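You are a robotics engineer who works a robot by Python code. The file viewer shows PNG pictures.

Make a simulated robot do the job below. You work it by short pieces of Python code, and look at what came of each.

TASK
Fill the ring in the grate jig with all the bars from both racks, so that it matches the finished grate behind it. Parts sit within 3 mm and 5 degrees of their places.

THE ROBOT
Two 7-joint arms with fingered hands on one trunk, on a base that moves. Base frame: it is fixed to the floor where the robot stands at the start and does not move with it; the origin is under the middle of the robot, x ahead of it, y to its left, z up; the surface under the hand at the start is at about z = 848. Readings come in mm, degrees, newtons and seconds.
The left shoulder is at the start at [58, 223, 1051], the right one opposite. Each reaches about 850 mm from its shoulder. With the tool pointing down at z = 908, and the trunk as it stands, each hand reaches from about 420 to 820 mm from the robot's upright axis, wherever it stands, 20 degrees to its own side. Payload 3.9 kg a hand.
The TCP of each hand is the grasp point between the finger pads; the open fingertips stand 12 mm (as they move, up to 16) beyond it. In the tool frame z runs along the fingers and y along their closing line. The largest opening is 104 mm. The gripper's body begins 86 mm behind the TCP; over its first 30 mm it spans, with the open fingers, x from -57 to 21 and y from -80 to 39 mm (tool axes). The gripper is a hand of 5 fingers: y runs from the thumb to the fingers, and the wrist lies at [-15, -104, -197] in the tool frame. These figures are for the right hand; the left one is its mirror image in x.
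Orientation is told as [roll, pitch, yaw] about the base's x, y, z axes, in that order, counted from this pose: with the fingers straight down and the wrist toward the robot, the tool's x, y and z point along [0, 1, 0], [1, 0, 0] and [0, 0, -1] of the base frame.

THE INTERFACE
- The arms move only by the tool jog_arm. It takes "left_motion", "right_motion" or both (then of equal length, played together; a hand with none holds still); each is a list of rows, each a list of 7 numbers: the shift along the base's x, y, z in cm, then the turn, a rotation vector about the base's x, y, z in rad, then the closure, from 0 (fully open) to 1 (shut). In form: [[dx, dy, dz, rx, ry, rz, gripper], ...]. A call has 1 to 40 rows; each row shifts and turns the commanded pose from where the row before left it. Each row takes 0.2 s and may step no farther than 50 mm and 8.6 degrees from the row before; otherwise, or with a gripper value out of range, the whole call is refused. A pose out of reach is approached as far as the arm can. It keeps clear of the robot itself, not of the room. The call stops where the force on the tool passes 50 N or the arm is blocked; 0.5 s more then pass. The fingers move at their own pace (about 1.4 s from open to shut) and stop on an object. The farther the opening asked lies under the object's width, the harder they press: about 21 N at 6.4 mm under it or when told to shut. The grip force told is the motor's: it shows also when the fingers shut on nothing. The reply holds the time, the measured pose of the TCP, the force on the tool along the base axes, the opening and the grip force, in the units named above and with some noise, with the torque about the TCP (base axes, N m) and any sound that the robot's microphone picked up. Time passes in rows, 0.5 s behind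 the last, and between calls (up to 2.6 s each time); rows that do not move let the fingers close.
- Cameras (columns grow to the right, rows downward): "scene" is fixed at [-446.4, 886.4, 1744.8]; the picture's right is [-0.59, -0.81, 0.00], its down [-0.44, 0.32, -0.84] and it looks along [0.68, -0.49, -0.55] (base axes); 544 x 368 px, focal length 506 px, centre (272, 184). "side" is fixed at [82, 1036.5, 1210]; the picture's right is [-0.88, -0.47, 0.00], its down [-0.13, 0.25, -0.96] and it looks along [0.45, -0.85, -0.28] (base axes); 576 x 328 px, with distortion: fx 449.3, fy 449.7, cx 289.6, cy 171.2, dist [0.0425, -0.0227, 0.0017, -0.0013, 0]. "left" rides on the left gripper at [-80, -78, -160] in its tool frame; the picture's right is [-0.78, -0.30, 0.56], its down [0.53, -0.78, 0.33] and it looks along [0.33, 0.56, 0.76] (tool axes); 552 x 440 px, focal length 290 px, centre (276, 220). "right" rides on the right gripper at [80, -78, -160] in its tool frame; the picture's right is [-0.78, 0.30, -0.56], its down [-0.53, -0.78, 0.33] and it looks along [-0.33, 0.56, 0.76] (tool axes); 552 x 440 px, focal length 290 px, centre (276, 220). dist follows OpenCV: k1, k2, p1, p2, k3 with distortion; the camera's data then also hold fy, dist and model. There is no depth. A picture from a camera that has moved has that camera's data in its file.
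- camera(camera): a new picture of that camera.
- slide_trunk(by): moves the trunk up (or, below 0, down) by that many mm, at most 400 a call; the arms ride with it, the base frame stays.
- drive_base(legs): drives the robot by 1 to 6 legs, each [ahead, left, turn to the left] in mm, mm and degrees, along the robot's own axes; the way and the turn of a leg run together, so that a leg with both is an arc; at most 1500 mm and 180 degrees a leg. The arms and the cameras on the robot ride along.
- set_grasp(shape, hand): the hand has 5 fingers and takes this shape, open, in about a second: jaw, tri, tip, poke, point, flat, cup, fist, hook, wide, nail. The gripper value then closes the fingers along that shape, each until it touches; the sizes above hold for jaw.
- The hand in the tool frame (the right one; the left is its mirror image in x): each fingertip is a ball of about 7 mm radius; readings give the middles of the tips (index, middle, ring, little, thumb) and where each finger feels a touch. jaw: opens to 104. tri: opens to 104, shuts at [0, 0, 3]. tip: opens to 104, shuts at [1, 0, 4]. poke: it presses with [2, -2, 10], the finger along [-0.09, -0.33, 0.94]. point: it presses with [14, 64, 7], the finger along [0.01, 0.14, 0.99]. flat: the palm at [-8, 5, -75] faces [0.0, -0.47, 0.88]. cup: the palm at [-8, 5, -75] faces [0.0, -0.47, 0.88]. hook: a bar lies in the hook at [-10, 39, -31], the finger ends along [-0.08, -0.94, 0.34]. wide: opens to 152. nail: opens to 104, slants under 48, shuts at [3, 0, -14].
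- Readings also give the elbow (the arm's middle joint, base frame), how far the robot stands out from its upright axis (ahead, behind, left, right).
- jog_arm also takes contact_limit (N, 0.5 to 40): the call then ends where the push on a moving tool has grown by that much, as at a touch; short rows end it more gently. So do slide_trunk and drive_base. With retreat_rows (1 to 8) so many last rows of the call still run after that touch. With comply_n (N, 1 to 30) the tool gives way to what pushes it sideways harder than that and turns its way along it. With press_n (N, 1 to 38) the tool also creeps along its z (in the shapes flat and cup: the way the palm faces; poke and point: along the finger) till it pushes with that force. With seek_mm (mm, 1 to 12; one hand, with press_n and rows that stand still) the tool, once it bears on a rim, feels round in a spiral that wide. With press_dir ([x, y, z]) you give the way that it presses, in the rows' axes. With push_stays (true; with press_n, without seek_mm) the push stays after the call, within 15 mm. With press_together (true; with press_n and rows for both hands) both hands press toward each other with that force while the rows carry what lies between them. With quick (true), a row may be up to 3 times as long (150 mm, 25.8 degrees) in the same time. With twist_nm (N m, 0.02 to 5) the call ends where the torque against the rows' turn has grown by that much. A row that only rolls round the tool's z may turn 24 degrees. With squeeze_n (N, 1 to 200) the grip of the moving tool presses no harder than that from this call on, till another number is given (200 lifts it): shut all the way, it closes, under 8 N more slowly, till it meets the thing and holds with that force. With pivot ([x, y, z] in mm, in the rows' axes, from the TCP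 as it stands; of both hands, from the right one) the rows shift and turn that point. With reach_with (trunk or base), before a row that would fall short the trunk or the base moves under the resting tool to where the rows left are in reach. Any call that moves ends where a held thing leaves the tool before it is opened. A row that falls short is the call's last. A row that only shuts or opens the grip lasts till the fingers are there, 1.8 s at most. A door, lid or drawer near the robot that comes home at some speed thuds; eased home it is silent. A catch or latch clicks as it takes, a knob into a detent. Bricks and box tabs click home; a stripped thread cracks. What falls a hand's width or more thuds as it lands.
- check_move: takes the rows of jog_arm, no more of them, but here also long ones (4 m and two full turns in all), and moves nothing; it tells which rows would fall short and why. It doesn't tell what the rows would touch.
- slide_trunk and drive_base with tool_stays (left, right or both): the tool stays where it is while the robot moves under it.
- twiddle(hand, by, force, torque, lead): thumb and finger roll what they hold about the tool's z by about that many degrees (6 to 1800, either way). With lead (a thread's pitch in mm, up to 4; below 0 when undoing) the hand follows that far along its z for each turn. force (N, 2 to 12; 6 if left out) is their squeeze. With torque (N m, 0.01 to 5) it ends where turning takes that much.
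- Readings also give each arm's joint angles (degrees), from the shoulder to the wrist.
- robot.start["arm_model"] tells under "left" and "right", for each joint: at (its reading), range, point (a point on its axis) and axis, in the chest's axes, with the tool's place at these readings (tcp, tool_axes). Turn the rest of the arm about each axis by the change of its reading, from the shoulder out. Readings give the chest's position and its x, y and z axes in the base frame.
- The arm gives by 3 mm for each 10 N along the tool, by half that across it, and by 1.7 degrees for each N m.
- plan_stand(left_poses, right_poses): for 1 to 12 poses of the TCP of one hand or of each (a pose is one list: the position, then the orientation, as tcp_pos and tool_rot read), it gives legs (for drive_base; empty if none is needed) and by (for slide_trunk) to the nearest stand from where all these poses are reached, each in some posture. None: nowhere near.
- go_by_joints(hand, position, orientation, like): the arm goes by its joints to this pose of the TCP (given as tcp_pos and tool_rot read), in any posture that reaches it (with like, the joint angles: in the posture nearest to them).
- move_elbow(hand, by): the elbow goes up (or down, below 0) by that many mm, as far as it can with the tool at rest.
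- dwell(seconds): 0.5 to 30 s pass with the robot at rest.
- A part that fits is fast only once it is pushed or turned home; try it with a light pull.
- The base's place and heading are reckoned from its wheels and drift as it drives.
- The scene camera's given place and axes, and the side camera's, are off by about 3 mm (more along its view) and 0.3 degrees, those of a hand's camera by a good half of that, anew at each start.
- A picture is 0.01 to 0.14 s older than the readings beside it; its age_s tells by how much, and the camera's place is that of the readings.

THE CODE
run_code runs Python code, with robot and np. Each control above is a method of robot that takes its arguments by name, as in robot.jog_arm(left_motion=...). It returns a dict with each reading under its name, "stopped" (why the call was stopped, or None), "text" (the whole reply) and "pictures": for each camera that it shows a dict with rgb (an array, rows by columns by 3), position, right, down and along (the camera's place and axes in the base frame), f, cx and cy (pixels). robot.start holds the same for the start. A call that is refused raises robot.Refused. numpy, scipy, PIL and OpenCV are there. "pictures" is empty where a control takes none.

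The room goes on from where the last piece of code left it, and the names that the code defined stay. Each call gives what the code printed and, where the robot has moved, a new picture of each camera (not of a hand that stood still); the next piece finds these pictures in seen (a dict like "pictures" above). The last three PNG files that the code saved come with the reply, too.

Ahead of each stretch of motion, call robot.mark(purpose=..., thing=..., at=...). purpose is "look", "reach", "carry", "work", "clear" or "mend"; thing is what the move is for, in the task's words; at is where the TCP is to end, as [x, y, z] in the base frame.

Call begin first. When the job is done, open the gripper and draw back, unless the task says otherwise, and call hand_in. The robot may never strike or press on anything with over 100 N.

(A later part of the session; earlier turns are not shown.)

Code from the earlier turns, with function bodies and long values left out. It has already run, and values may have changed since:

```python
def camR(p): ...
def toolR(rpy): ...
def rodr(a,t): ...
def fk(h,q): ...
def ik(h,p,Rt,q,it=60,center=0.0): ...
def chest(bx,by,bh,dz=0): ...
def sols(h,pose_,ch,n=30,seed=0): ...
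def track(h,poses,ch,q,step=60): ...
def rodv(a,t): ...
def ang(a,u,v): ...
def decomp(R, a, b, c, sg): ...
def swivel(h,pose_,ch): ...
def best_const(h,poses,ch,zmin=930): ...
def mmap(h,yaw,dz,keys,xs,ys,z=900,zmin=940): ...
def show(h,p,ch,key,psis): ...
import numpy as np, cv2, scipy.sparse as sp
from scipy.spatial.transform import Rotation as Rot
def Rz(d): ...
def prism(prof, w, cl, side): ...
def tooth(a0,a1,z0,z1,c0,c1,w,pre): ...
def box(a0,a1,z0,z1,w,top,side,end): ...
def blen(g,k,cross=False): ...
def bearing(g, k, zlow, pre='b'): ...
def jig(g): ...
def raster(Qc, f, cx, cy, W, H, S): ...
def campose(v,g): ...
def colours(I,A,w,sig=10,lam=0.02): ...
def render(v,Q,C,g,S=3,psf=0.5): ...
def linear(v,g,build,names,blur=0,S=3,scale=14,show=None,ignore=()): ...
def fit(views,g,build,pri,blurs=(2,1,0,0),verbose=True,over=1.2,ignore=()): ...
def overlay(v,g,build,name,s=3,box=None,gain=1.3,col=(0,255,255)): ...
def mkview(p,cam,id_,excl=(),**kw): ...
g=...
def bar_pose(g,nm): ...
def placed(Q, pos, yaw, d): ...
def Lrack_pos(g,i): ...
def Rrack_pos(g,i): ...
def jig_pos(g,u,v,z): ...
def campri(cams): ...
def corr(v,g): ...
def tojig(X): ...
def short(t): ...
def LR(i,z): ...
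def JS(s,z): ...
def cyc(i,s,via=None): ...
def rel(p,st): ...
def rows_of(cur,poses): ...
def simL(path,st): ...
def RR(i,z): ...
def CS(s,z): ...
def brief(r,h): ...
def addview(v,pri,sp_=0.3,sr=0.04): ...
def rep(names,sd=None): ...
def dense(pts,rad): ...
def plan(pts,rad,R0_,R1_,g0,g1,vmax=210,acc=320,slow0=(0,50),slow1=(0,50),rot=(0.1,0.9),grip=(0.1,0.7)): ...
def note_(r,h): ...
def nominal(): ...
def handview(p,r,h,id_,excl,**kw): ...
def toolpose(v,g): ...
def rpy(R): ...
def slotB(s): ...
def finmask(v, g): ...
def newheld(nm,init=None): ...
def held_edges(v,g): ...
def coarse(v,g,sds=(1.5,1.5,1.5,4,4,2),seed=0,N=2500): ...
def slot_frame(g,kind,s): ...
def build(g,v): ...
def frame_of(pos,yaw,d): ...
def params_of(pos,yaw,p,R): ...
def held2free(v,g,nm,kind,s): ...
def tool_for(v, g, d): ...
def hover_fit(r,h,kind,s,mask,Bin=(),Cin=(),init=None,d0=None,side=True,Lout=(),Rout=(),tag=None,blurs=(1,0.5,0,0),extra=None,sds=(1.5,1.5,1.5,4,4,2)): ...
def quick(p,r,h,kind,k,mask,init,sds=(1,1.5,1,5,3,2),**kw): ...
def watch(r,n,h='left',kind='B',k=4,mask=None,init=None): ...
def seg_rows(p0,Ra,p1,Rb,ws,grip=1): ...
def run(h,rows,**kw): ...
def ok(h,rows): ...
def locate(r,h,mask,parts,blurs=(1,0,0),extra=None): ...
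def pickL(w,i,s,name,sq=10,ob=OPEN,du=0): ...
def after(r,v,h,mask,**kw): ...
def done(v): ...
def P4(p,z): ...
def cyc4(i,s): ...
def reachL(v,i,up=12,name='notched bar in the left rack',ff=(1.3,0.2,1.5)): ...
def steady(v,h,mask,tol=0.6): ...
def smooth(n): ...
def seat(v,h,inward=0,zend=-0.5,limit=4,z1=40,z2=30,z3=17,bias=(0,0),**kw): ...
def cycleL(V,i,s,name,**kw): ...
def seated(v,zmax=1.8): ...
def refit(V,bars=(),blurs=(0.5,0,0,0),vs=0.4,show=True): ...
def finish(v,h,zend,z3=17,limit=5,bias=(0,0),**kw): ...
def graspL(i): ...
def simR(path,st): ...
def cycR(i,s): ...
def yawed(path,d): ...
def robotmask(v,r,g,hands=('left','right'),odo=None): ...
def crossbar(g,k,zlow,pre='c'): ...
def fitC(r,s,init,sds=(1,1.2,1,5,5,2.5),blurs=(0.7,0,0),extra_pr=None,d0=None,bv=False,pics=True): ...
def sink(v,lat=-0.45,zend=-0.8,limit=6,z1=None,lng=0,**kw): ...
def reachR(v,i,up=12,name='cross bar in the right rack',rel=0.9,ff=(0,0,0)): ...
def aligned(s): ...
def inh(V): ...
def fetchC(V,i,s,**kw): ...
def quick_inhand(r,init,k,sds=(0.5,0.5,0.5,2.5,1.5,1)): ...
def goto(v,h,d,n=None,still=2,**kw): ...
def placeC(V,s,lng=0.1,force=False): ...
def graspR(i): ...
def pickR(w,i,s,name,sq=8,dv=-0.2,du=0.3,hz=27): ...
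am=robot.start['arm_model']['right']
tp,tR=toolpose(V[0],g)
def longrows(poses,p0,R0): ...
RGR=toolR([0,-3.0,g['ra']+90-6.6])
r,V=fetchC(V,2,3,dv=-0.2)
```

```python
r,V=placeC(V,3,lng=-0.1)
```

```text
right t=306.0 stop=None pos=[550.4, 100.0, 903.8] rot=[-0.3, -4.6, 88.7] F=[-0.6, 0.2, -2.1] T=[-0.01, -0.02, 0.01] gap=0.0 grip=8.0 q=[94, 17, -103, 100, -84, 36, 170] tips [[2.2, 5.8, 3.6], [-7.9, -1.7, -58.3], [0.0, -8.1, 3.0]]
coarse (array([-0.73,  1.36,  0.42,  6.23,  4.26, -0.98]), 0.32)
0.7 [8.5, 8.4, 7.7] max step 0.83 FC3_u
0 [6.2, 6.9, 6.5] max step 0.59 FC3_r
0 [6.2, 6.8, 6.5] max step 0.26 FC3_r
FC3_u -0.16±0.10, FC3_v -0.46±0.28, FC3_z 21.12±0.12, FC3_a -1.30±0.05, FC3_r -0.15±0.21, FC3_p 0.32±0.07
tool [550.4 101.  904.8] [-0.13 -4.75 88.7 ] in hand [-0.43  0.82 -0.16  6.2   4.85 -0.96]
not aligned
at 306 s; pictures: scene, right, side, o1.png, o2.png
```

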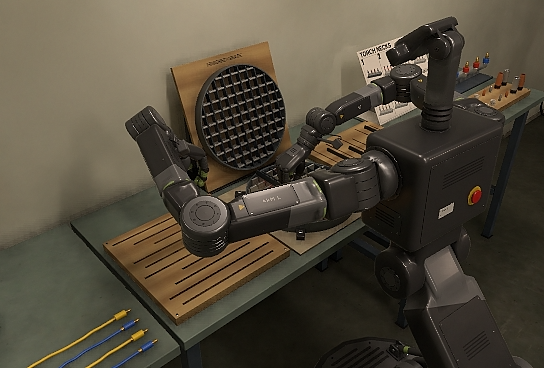

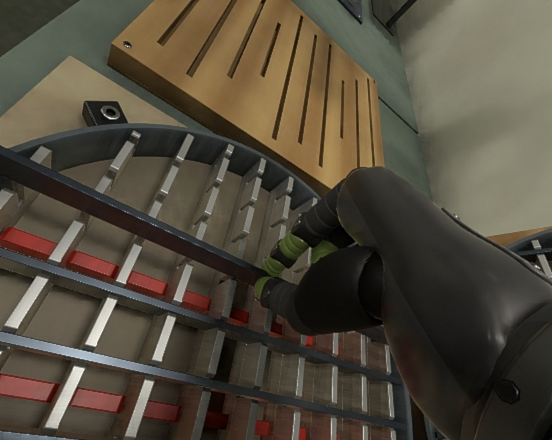

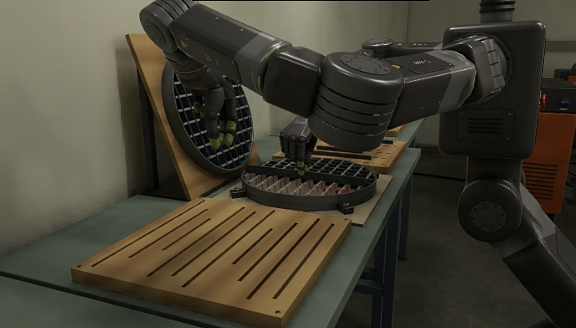

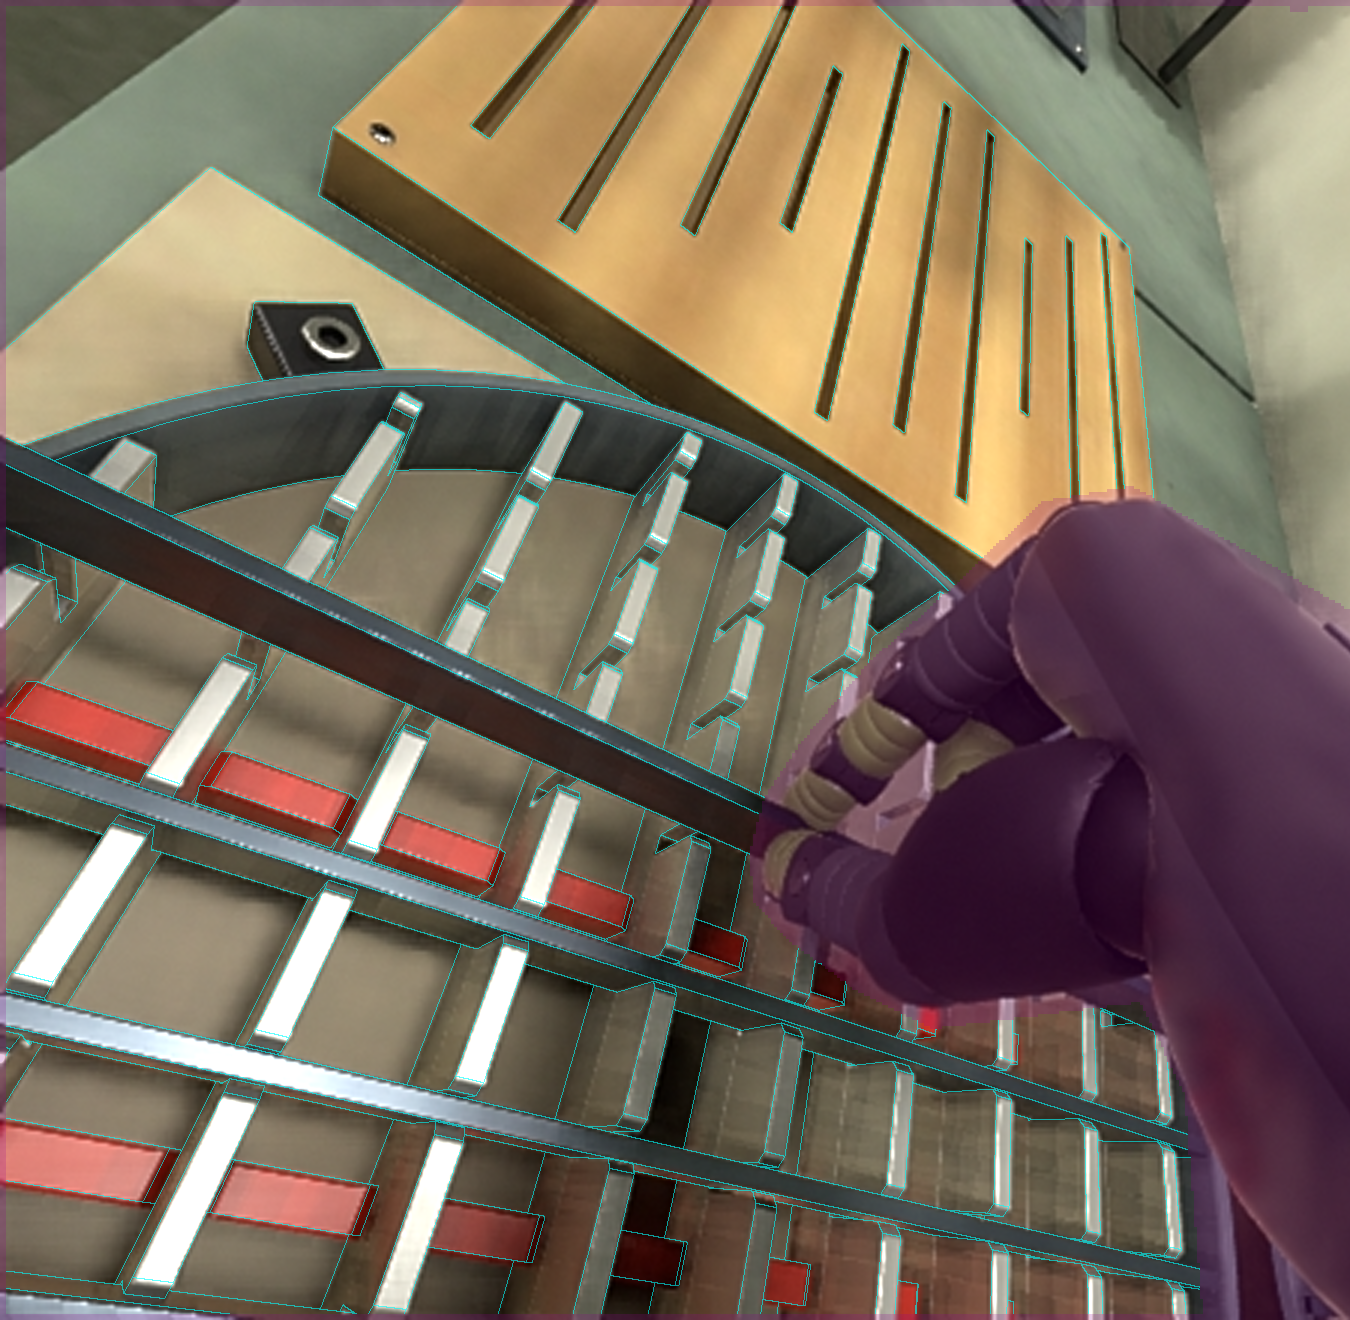

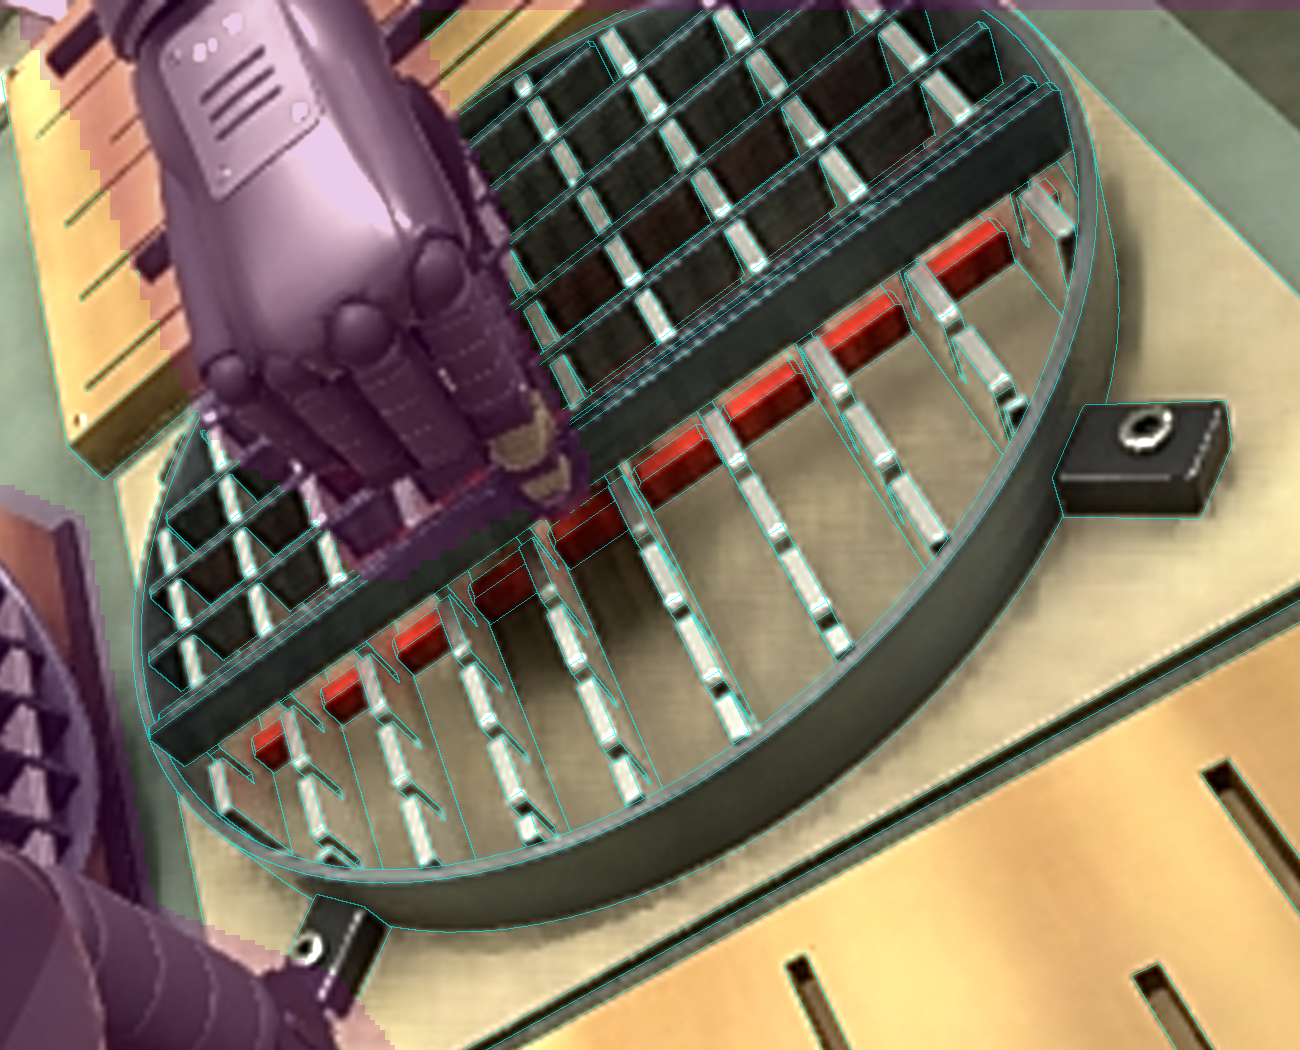

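```python
def finishC(V,s,lng=0.0):
    r=sink(V[0],lng=lng,limit=5); print(r.get('right_touch'))
    V=fitC(r,s,inh(V),sds=(0.7,0.8,0.7,2,2,1)); seated(V[0]); return r,V
r=goto(V[0],'right',[-0.45,-0.2,21.8,0,0,0],n=5); V=fitC(r,3,inh(V),sds=(0.7,0.8,0.7,2.5,2,1))
if aligned(3): r,V=finishC(V,3,lng=-0.1)
```

```text
right t=307.5 stop=None pos=[550.1, 100.2, 904.4] rot=[-0.4, -4.9, 89.8] F=[-0.8, -0.5, -2.8] T=[0.02, 0.02, -0.01] gap=0.0 grip=8.1 q=[94, 17, -103, 99, -83, 36, 168] tips [[2.2, 5.8, 3.6], [-7.9, -1.7, -58.3], [0.0, -8.1, 3.0]]
coarse (array([-0.69,  0.84,  0.17,  7.35,  4.01, -1.39]), 0.32)
0.7 [7.7, 8.5, 7.7] max step 0.71 FC3_p
0 [6.1, 6.9, 6.5] max step 0.62 FC3_r
0 [6.1, 6.8, 6.5] max step 0.27 FC3_r
FC3_u -0.76±0.09, FC3_v -0.57±0.32, FC3_z 22.29±0.10, FC3_a 0.58±0.05, FC3_r 0.10±0.22, FC3_p -0.34±0.06
tool [550.4 101.7 905.8] [-0.35 -5.02 89.76] in hand [-0.54  0.93  0.06  7.06  4.84 -0.63]
right t=310.0 stop=None pos=[548.8, 101.1, 883.5] rot=[-0.4, -5.0, 89.3] F=[-0.1, -2.6, -0.3] T=[0.0, -0.03, 0.02] gap=0.0 grip=7.8 q=[92, 17, -104, 99, -86, 34, 168] tips [[2.2, 5.8, 3.6], [-7.9, -1.7, -58.3], [0.0, -8.1, 3.0]]
aim [550.9 101.4 882.7] [-0.  -4.9 89.2]
[[1.4, 0.8, 3.7], None, None, None, [1.2, -2.4, 3.1]]
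coarse (array([-0.89,  0.37,  0.68,  7.08,  4.2 , -0.92]), 0.281)
0.7 [8.0, 8.6, 7.8] max step 0.75 FC3_z
0 [6.3, 7.1, 6.6] max step 0.42 v120l.0
0 [6.2, 7.0, 6.6] max step 0.32 FC3_v
FC3_u -0.43±0.12, FC3_v -0.61±0.44, FC3_z -0.19±0.14, FC3_a 0.00±0.06, FC3_r 0.44±0.26, FC3_p 0.05±0.08
tool [549.9 101.6 883.4] [-0.3  -5.   89.25] in hand [-0.78  0.47 -0.08  6.96  4.49 -0.96]
SEATED [-0.43 -0.61 -0.19  0.    0.44  0.05]
at 310 s; pictures: scene, right, side, o1.png, o2.png
```

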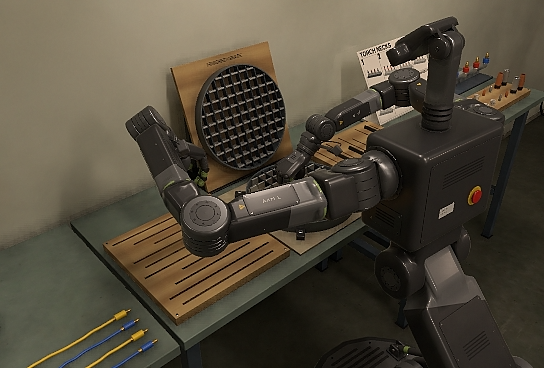

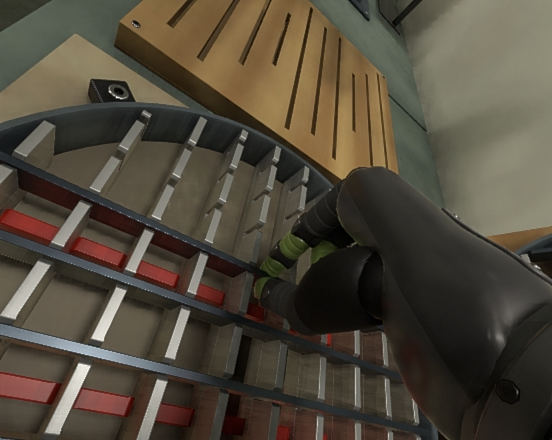

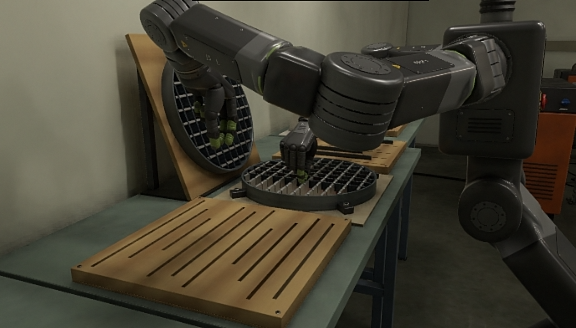

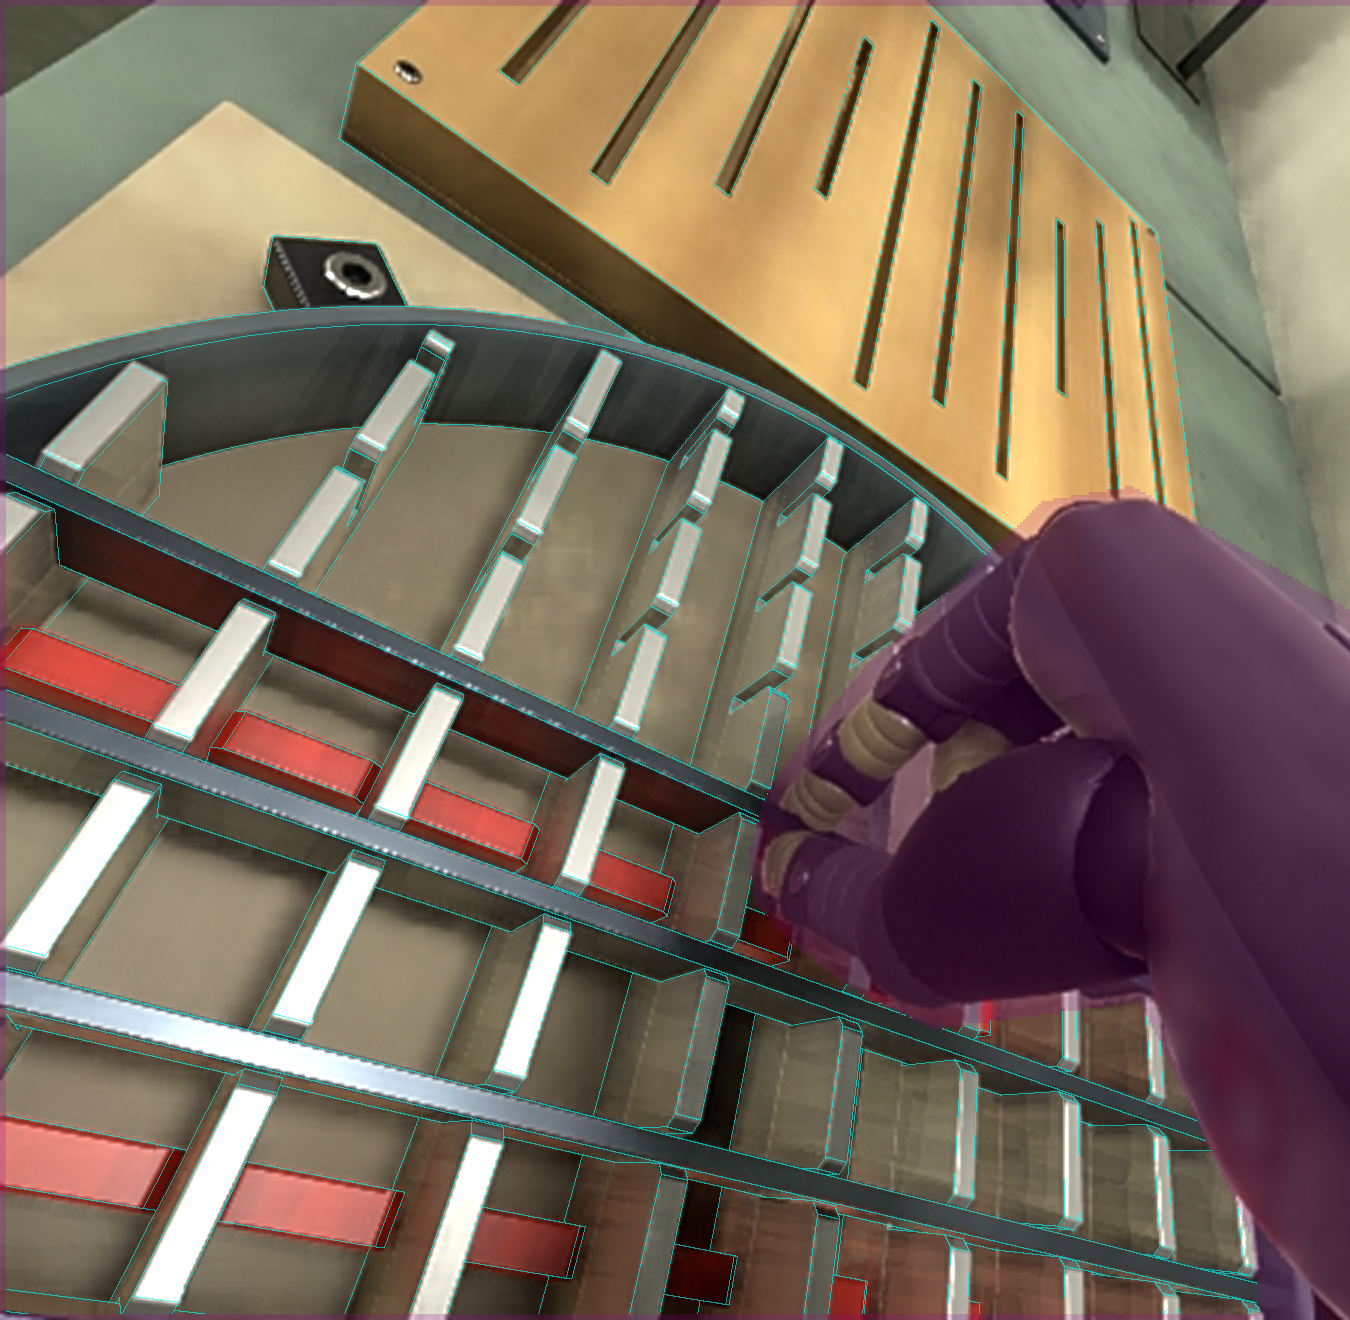

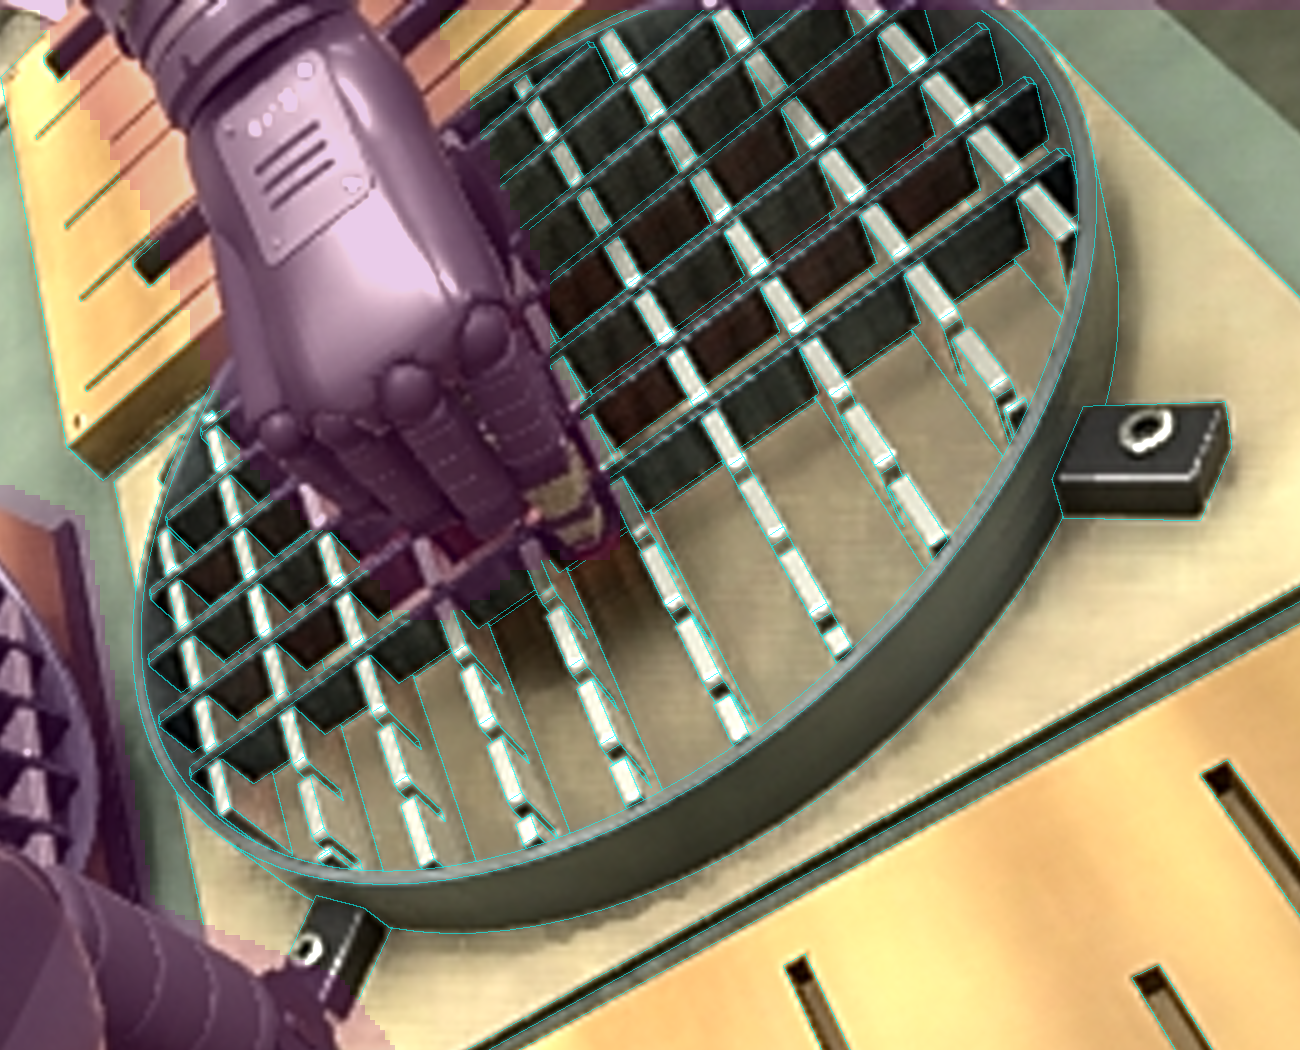

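```python
done(V[0]); RGR=toolR([0,-3.6,g['ra']+90-6.6]); INH=dict(u=-0.8,v=1.0,z=-0.3,a=6.7,r=3.8,p=0)
r,V=fetchC(V,8,2,dv=-0.4,hz=26)
```

```text
right t=311.5 stop=None pos=[549.1, 101.3, 883.3] rot=[-0.3, -5.0, 89.3] F=[-0.9, 0.1, 0.4] T=[0.01, 0.0, -0.02] gap=13.9 grip=0.1 q=[92, 17, -104, 99, -86, 34, 168] tips [[0.9, 13.9, 3.3], [-8.8, -4.0, -48.9], [-0.3, -15.0, 3.5]]
right t=316.7 stop=None pos=[624.4, -446.6, 886.3] rot=[0.0, -3.6, 89.4] F=[-0.2, -0.4, -1.0] T=[0.0, 0.02, 0.02] gap=12.9 grip=0.2 q=[84, 64, -92, 59, -48, 85, 80] tips [[0.9, 13.9, 3.3], [-8.8, -4.0, -48.9], [-0.3, -15.0, 3.5]]
1 [10.9] max step 1.22 v122.0
0 [6.7] max step 0.33 v122.2
0 [6.5] max step 0.24 v122.2
error [ 0.54 -0.18 -1.35] [-0.12  0.02 -0.22]
right t=318.6 stop=None pos=[625.1, -444.9, 878.1] rot=[-0.1, -3.5, 90.0] F=[0.8, -1.3, 1.4] T=[-0.05, 0.01, 0.01] gap=0.7 grip=8.2 q=[83, 63, -92, 59, -48, 84, 79] tips [[2.3, 5.1, 3.7], [-8.4, -3.9, -50.2], [0.1, -9.1, 2.7]]
[[1.5, 1.0, 4.1], None, None, None, [0.6, -6.8, 6.6]]
right t=324.7 stop=None pos=[547.7, 133.5, 907.9] rot=[0.2, -3.5, 90.0] F=[-0.2, 0.4, -1.2] T=[-0.03, 0.01, -0.02] gap=0.0 grip=8.5 q=[95, 11, -103, 95, -82, 37, 170] tips [[2.3, 5.1, 3.7], [-9.6, -2.1, -59.2], [0.1, -9.1, 2.7]]
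hover aim [547.8 132.9 909. ] [[1.0, 1.2, 4.3], None, None, None, [0.0, -3.1, 4.5]]
coarse (array([-1.09,  1.04, -0.76,  6.67,  3.14, -0.65]), 0.29)
0.7 [8.0, 8.5, 7.6] max step 0.68 FC2_r
0 [6.3, 7.0, 6.5] max step 0.56 FC2_r
0 [6.3, 6.9, 6.5] max step 0.23 FC2_r
FC2_u -0.72±0.11, FC2_v -0.26±0.09, FC2_z 25.80±0.12, FC2_a 0.11±0.06, FC2_r -0.59±0.26, FC2_p -0.20±0.08
tool [547.9 134.1 909.6] [ 0.25 -3.57 89.93] in hand [-1.18  1.64 -0.22  6.41  4.17  0.05]
at 325 s; pictures: scene, right, side, o1.png, o2.png
```

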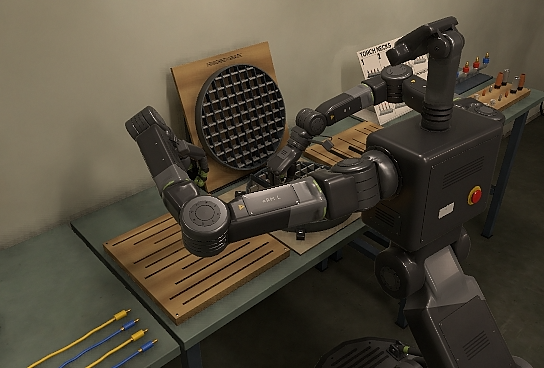

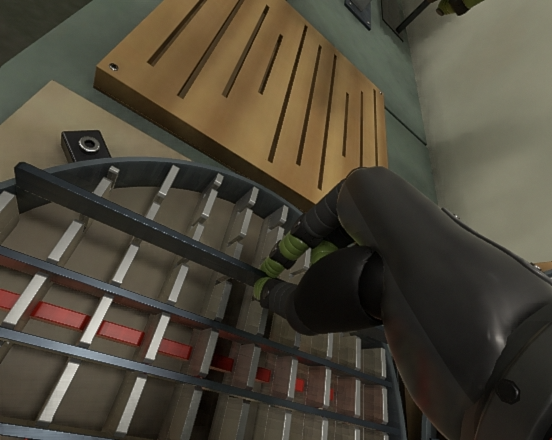

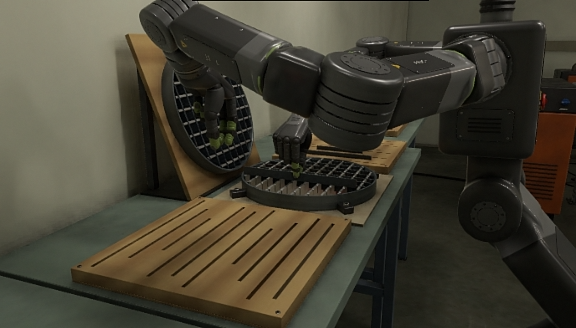

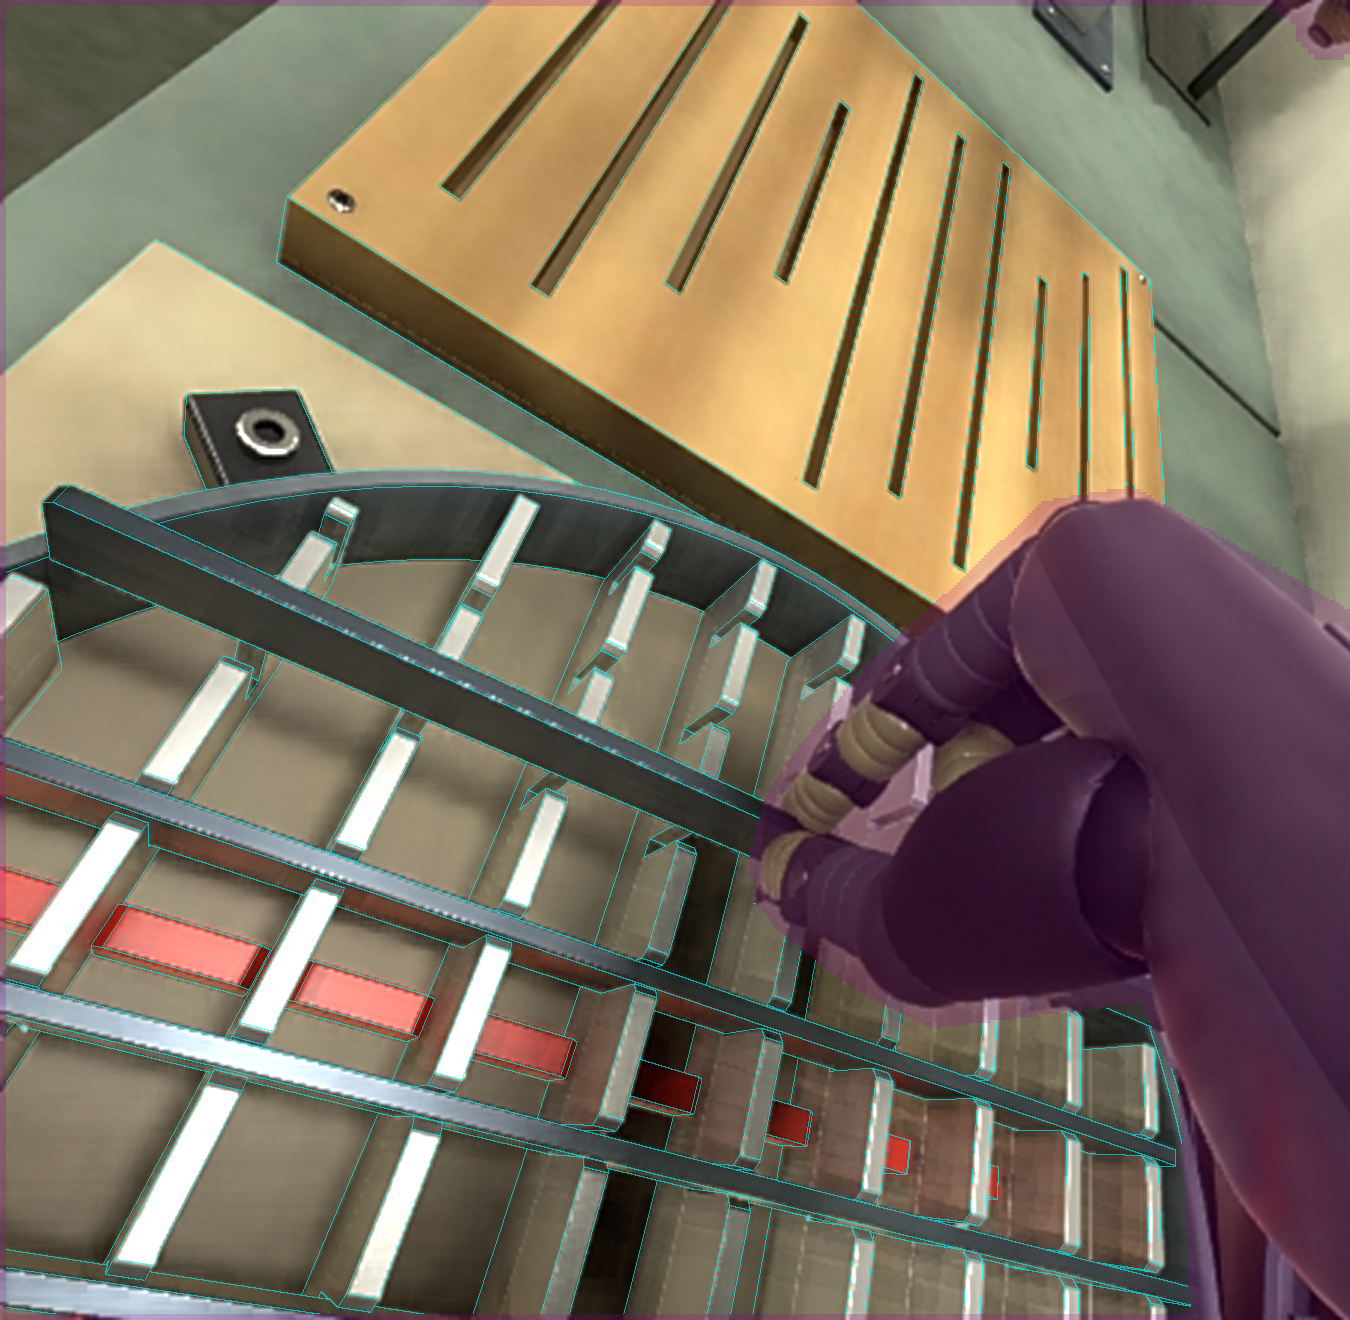

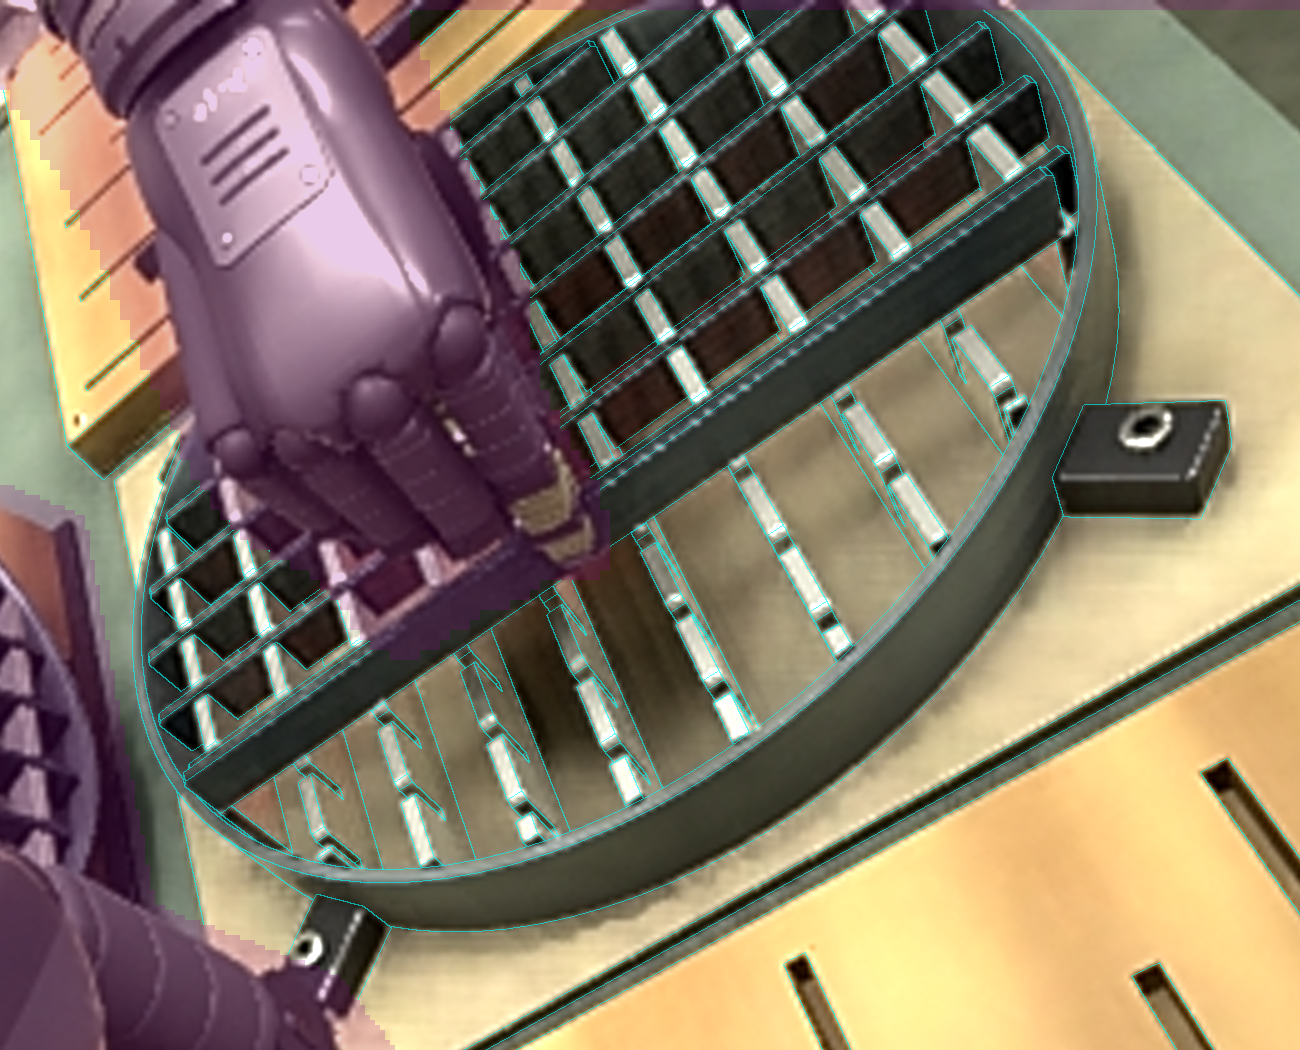

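```python
def finishC(V,s,lng=0.0,lat=-0.45,zend=-0.8):
    r=sink(V[0],lng=lng,lat=lat,limit=5,zend=zend); print(r.get('right_touch'))
    V=fitC(r,s,inh(V),sds=(0.7,0.8,0.7,2,2,1)); seated(V[0]); return r,V
r,V=finishC(V,2,lng=0.0,lat=-0.25)
```

```text
right t=327.2 stop=None pos=[549.1, 132.5, 882.8] rot=[0.3, -4.1, 90.0] F=[0.0, 0.2, 0.1] T=[0.01, 0.03, 0.02] gap=0.0 grip=8.2 q=[92, 11, -104, 94, -84, 35, 168] tips [[2.1, 6.0, 4.1], [-9.6, -2.1, -59.2], [0.4, -8.6, 2.7]]
aim [548.2 133.7 883. ] [ 0.5 -4.1 89.8]
[[0.9, 1.2, 3.7], None, None, None, [1.1, -2.8, 4.2]]
coarse (array([-1.19,  2.27, -0.18,  6.73,  2.86, -0.75]), 0.23)
0.7 [8.2, 8.7, 7.8] max step 0.40 FC2_v
0 [6.4, 7.2, 6.6] max step 0.59 FC2_r
0 [6.3, 7.1, 6.6] max step 0.16 FC2_r
FC2_u -0.07±0.14, FC2_v -0.04±0.22, FC2_z -0.01±0.15, FC2_a 0.11±0.08, FC2_r 0.55±0.41, FC2_p 0.05±0.09
tool [548.3 133.4 883.9] [ 0.51 -4.2  89.93] in hand [-1.08  1.78 -0.39  6.39  3.68 -0.02]
SEATED [-0.07 -0.04 -0.01  0.11  0.55  0.05]
at 327 s; pictures: scene, right, side, o1.png, o2.png
```

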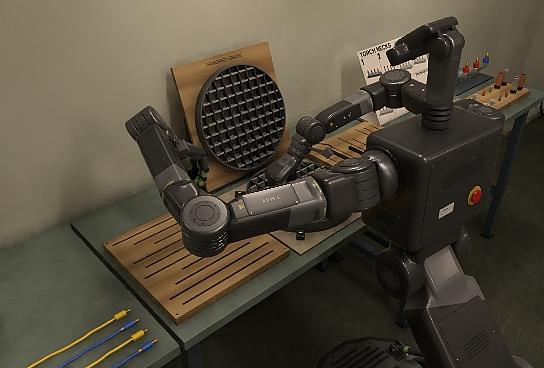

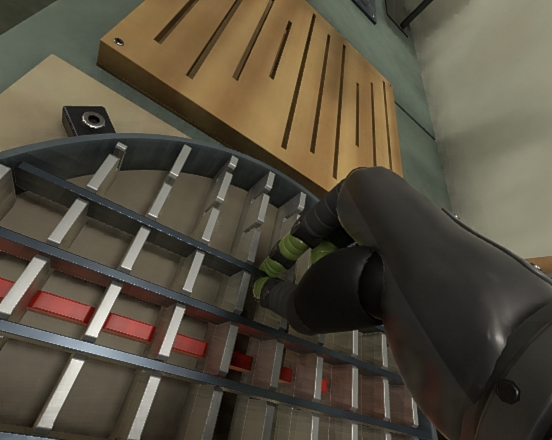

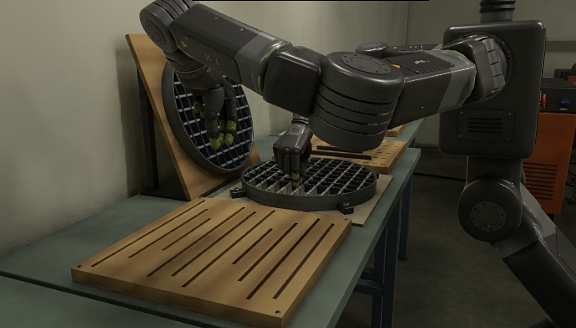

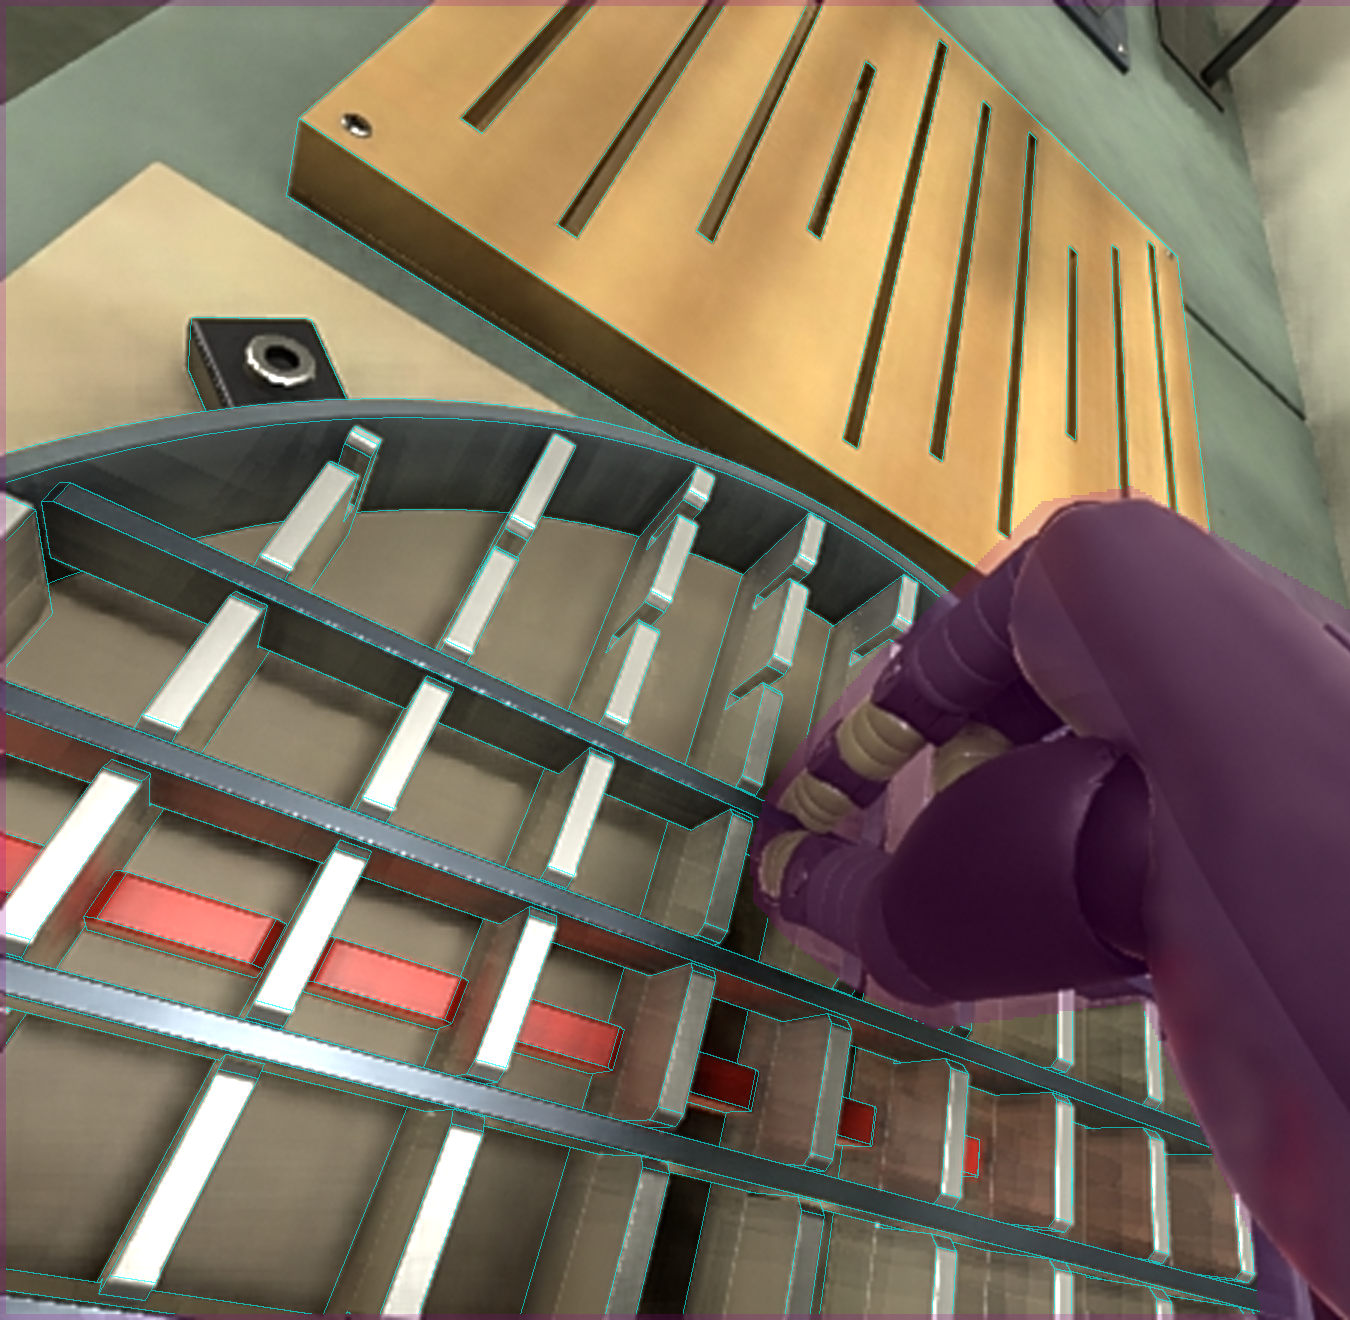

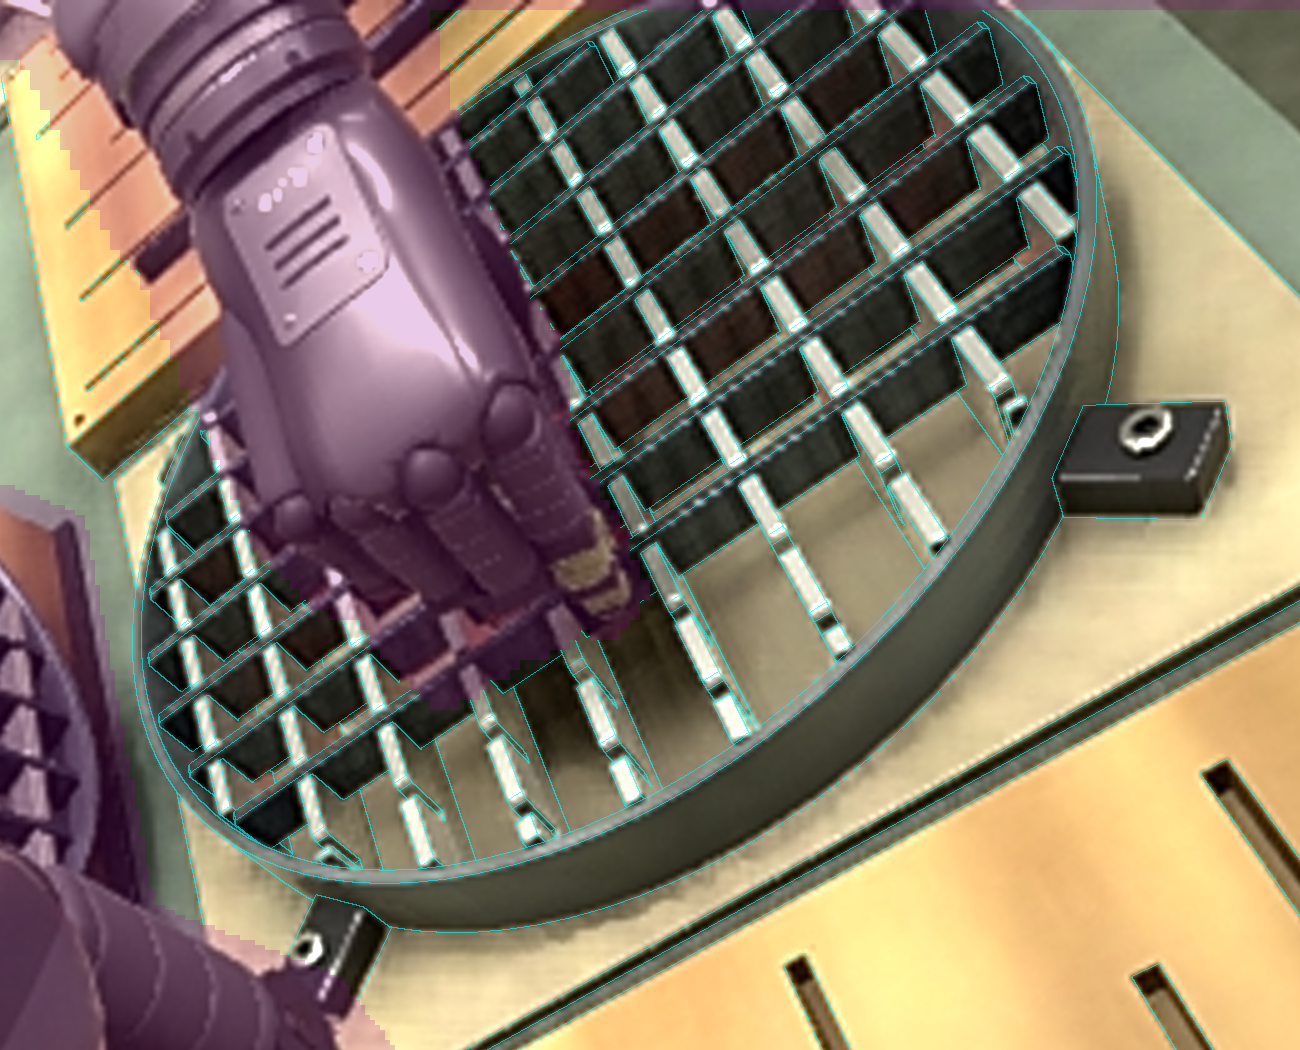

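```python
done(V[0])
r,V=fetchC(V,1,1,dv=-0.6,du=0.5,hz=26)
```

```text
right t=328.9 stop=None pos=[548.2, 133.2, 883.0] rot=[0.2, -4.1, 90.1] F=[-0.1, 0.7, 0.4] T=[0.05, 0.01, 0.0] gap=11.1 grip=0.0 q=[92, 11, -104, 94, -84, 35, 168] tips [[1.4, 14.5, 3.4], [-10.2, -4.1, -47.6], [0.3, -15.5, 2.6]]
right t=332.5 stop=None pos=[598.7, -210.1, 888.6] rot=[0.1, -3.4, 89.4] F=[0.1, 0.0, -0.3] T=[0.01, -0.01, -0.01] gap=11.2 grip=0.0 q=[85, 58, -95, 97, -59, 57, 116] tips [[1.4, 14.5, 3.4], [-9.5, -3.8, -46.6], [0.3, -15.5, 2.6]]
1 [12.0] max step 1.24 v127.0
0 [7.5] max step 0.41 v127.2
0 [7.2] max step 0.25 v127.2
error [ 0.14  0.01 -0.48] [ 0.3   0.09 -0.22]
right t=334.1 stop=None pos=[599.2, -209.7, 877.9] rot=[-0.8, -3.4, 89.9] F=[0.9, -1.6, 2.3] T=[-0.1, 0.0, -0.03] gap=0.1 grip=7.9 q=[84, 58, -95, 97, -60, 56, 115] tips [[1.4, 6.2, 3.3], [-8.7, -4.2, -48.2], [-0.1, -8.7, 3.0]]
[[-0.2, 1.4, 4.2], None, None, None, [2.1, -7.6, 8.2]]
right t=338.6 stop=None pos=[544.1, 164.2, 908.7] rot=[-0.6, -3.4, 89.8] F=[0.5, -0.3, -1.4] T=[0.02, -0.01, 0.01] gap=0.1 grip=7.7 q=[97, 6, -105, 92, -82, 35, 172] tips [[1.4, 6.2, 3.3], [-8.6, -2.1, -58.8], [0.9, -8.0, 3.9]]
hover aim [544.5 164.5 909. ] [[1.6, 0.7, 3.2], None, None, None, [1.7, -3.2, 4.0]]
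coarse (array([-1.08,  1.8 ,  0.08,  7.39,  3.13, -0.59]), 0.248)
0.7 [7.9, 8.5, 7.6] max step 0.61 FC1_p
0 [6.3, 7.0, 6.5] max step 0.57 FC1_r
0 [6.2, 6.9, 6.5] max step 0.26 FC1_r
FC1_u -0.04±0.13, FC1_v -0.81±0.15, FC1_z 25.05±0.13, FC1_a 1.35±0.09, FC1_r -0.09±0.32, FC1_p 0.40±0.10
tool [544.2 164.9 908.8] [-0.35 -3.63 89.89] in hand [-0.88  1.86 -0.18  7.66  3.65 -1.23]
at 339 s; pictures: scene, right, side, o1.png, o2.png
```

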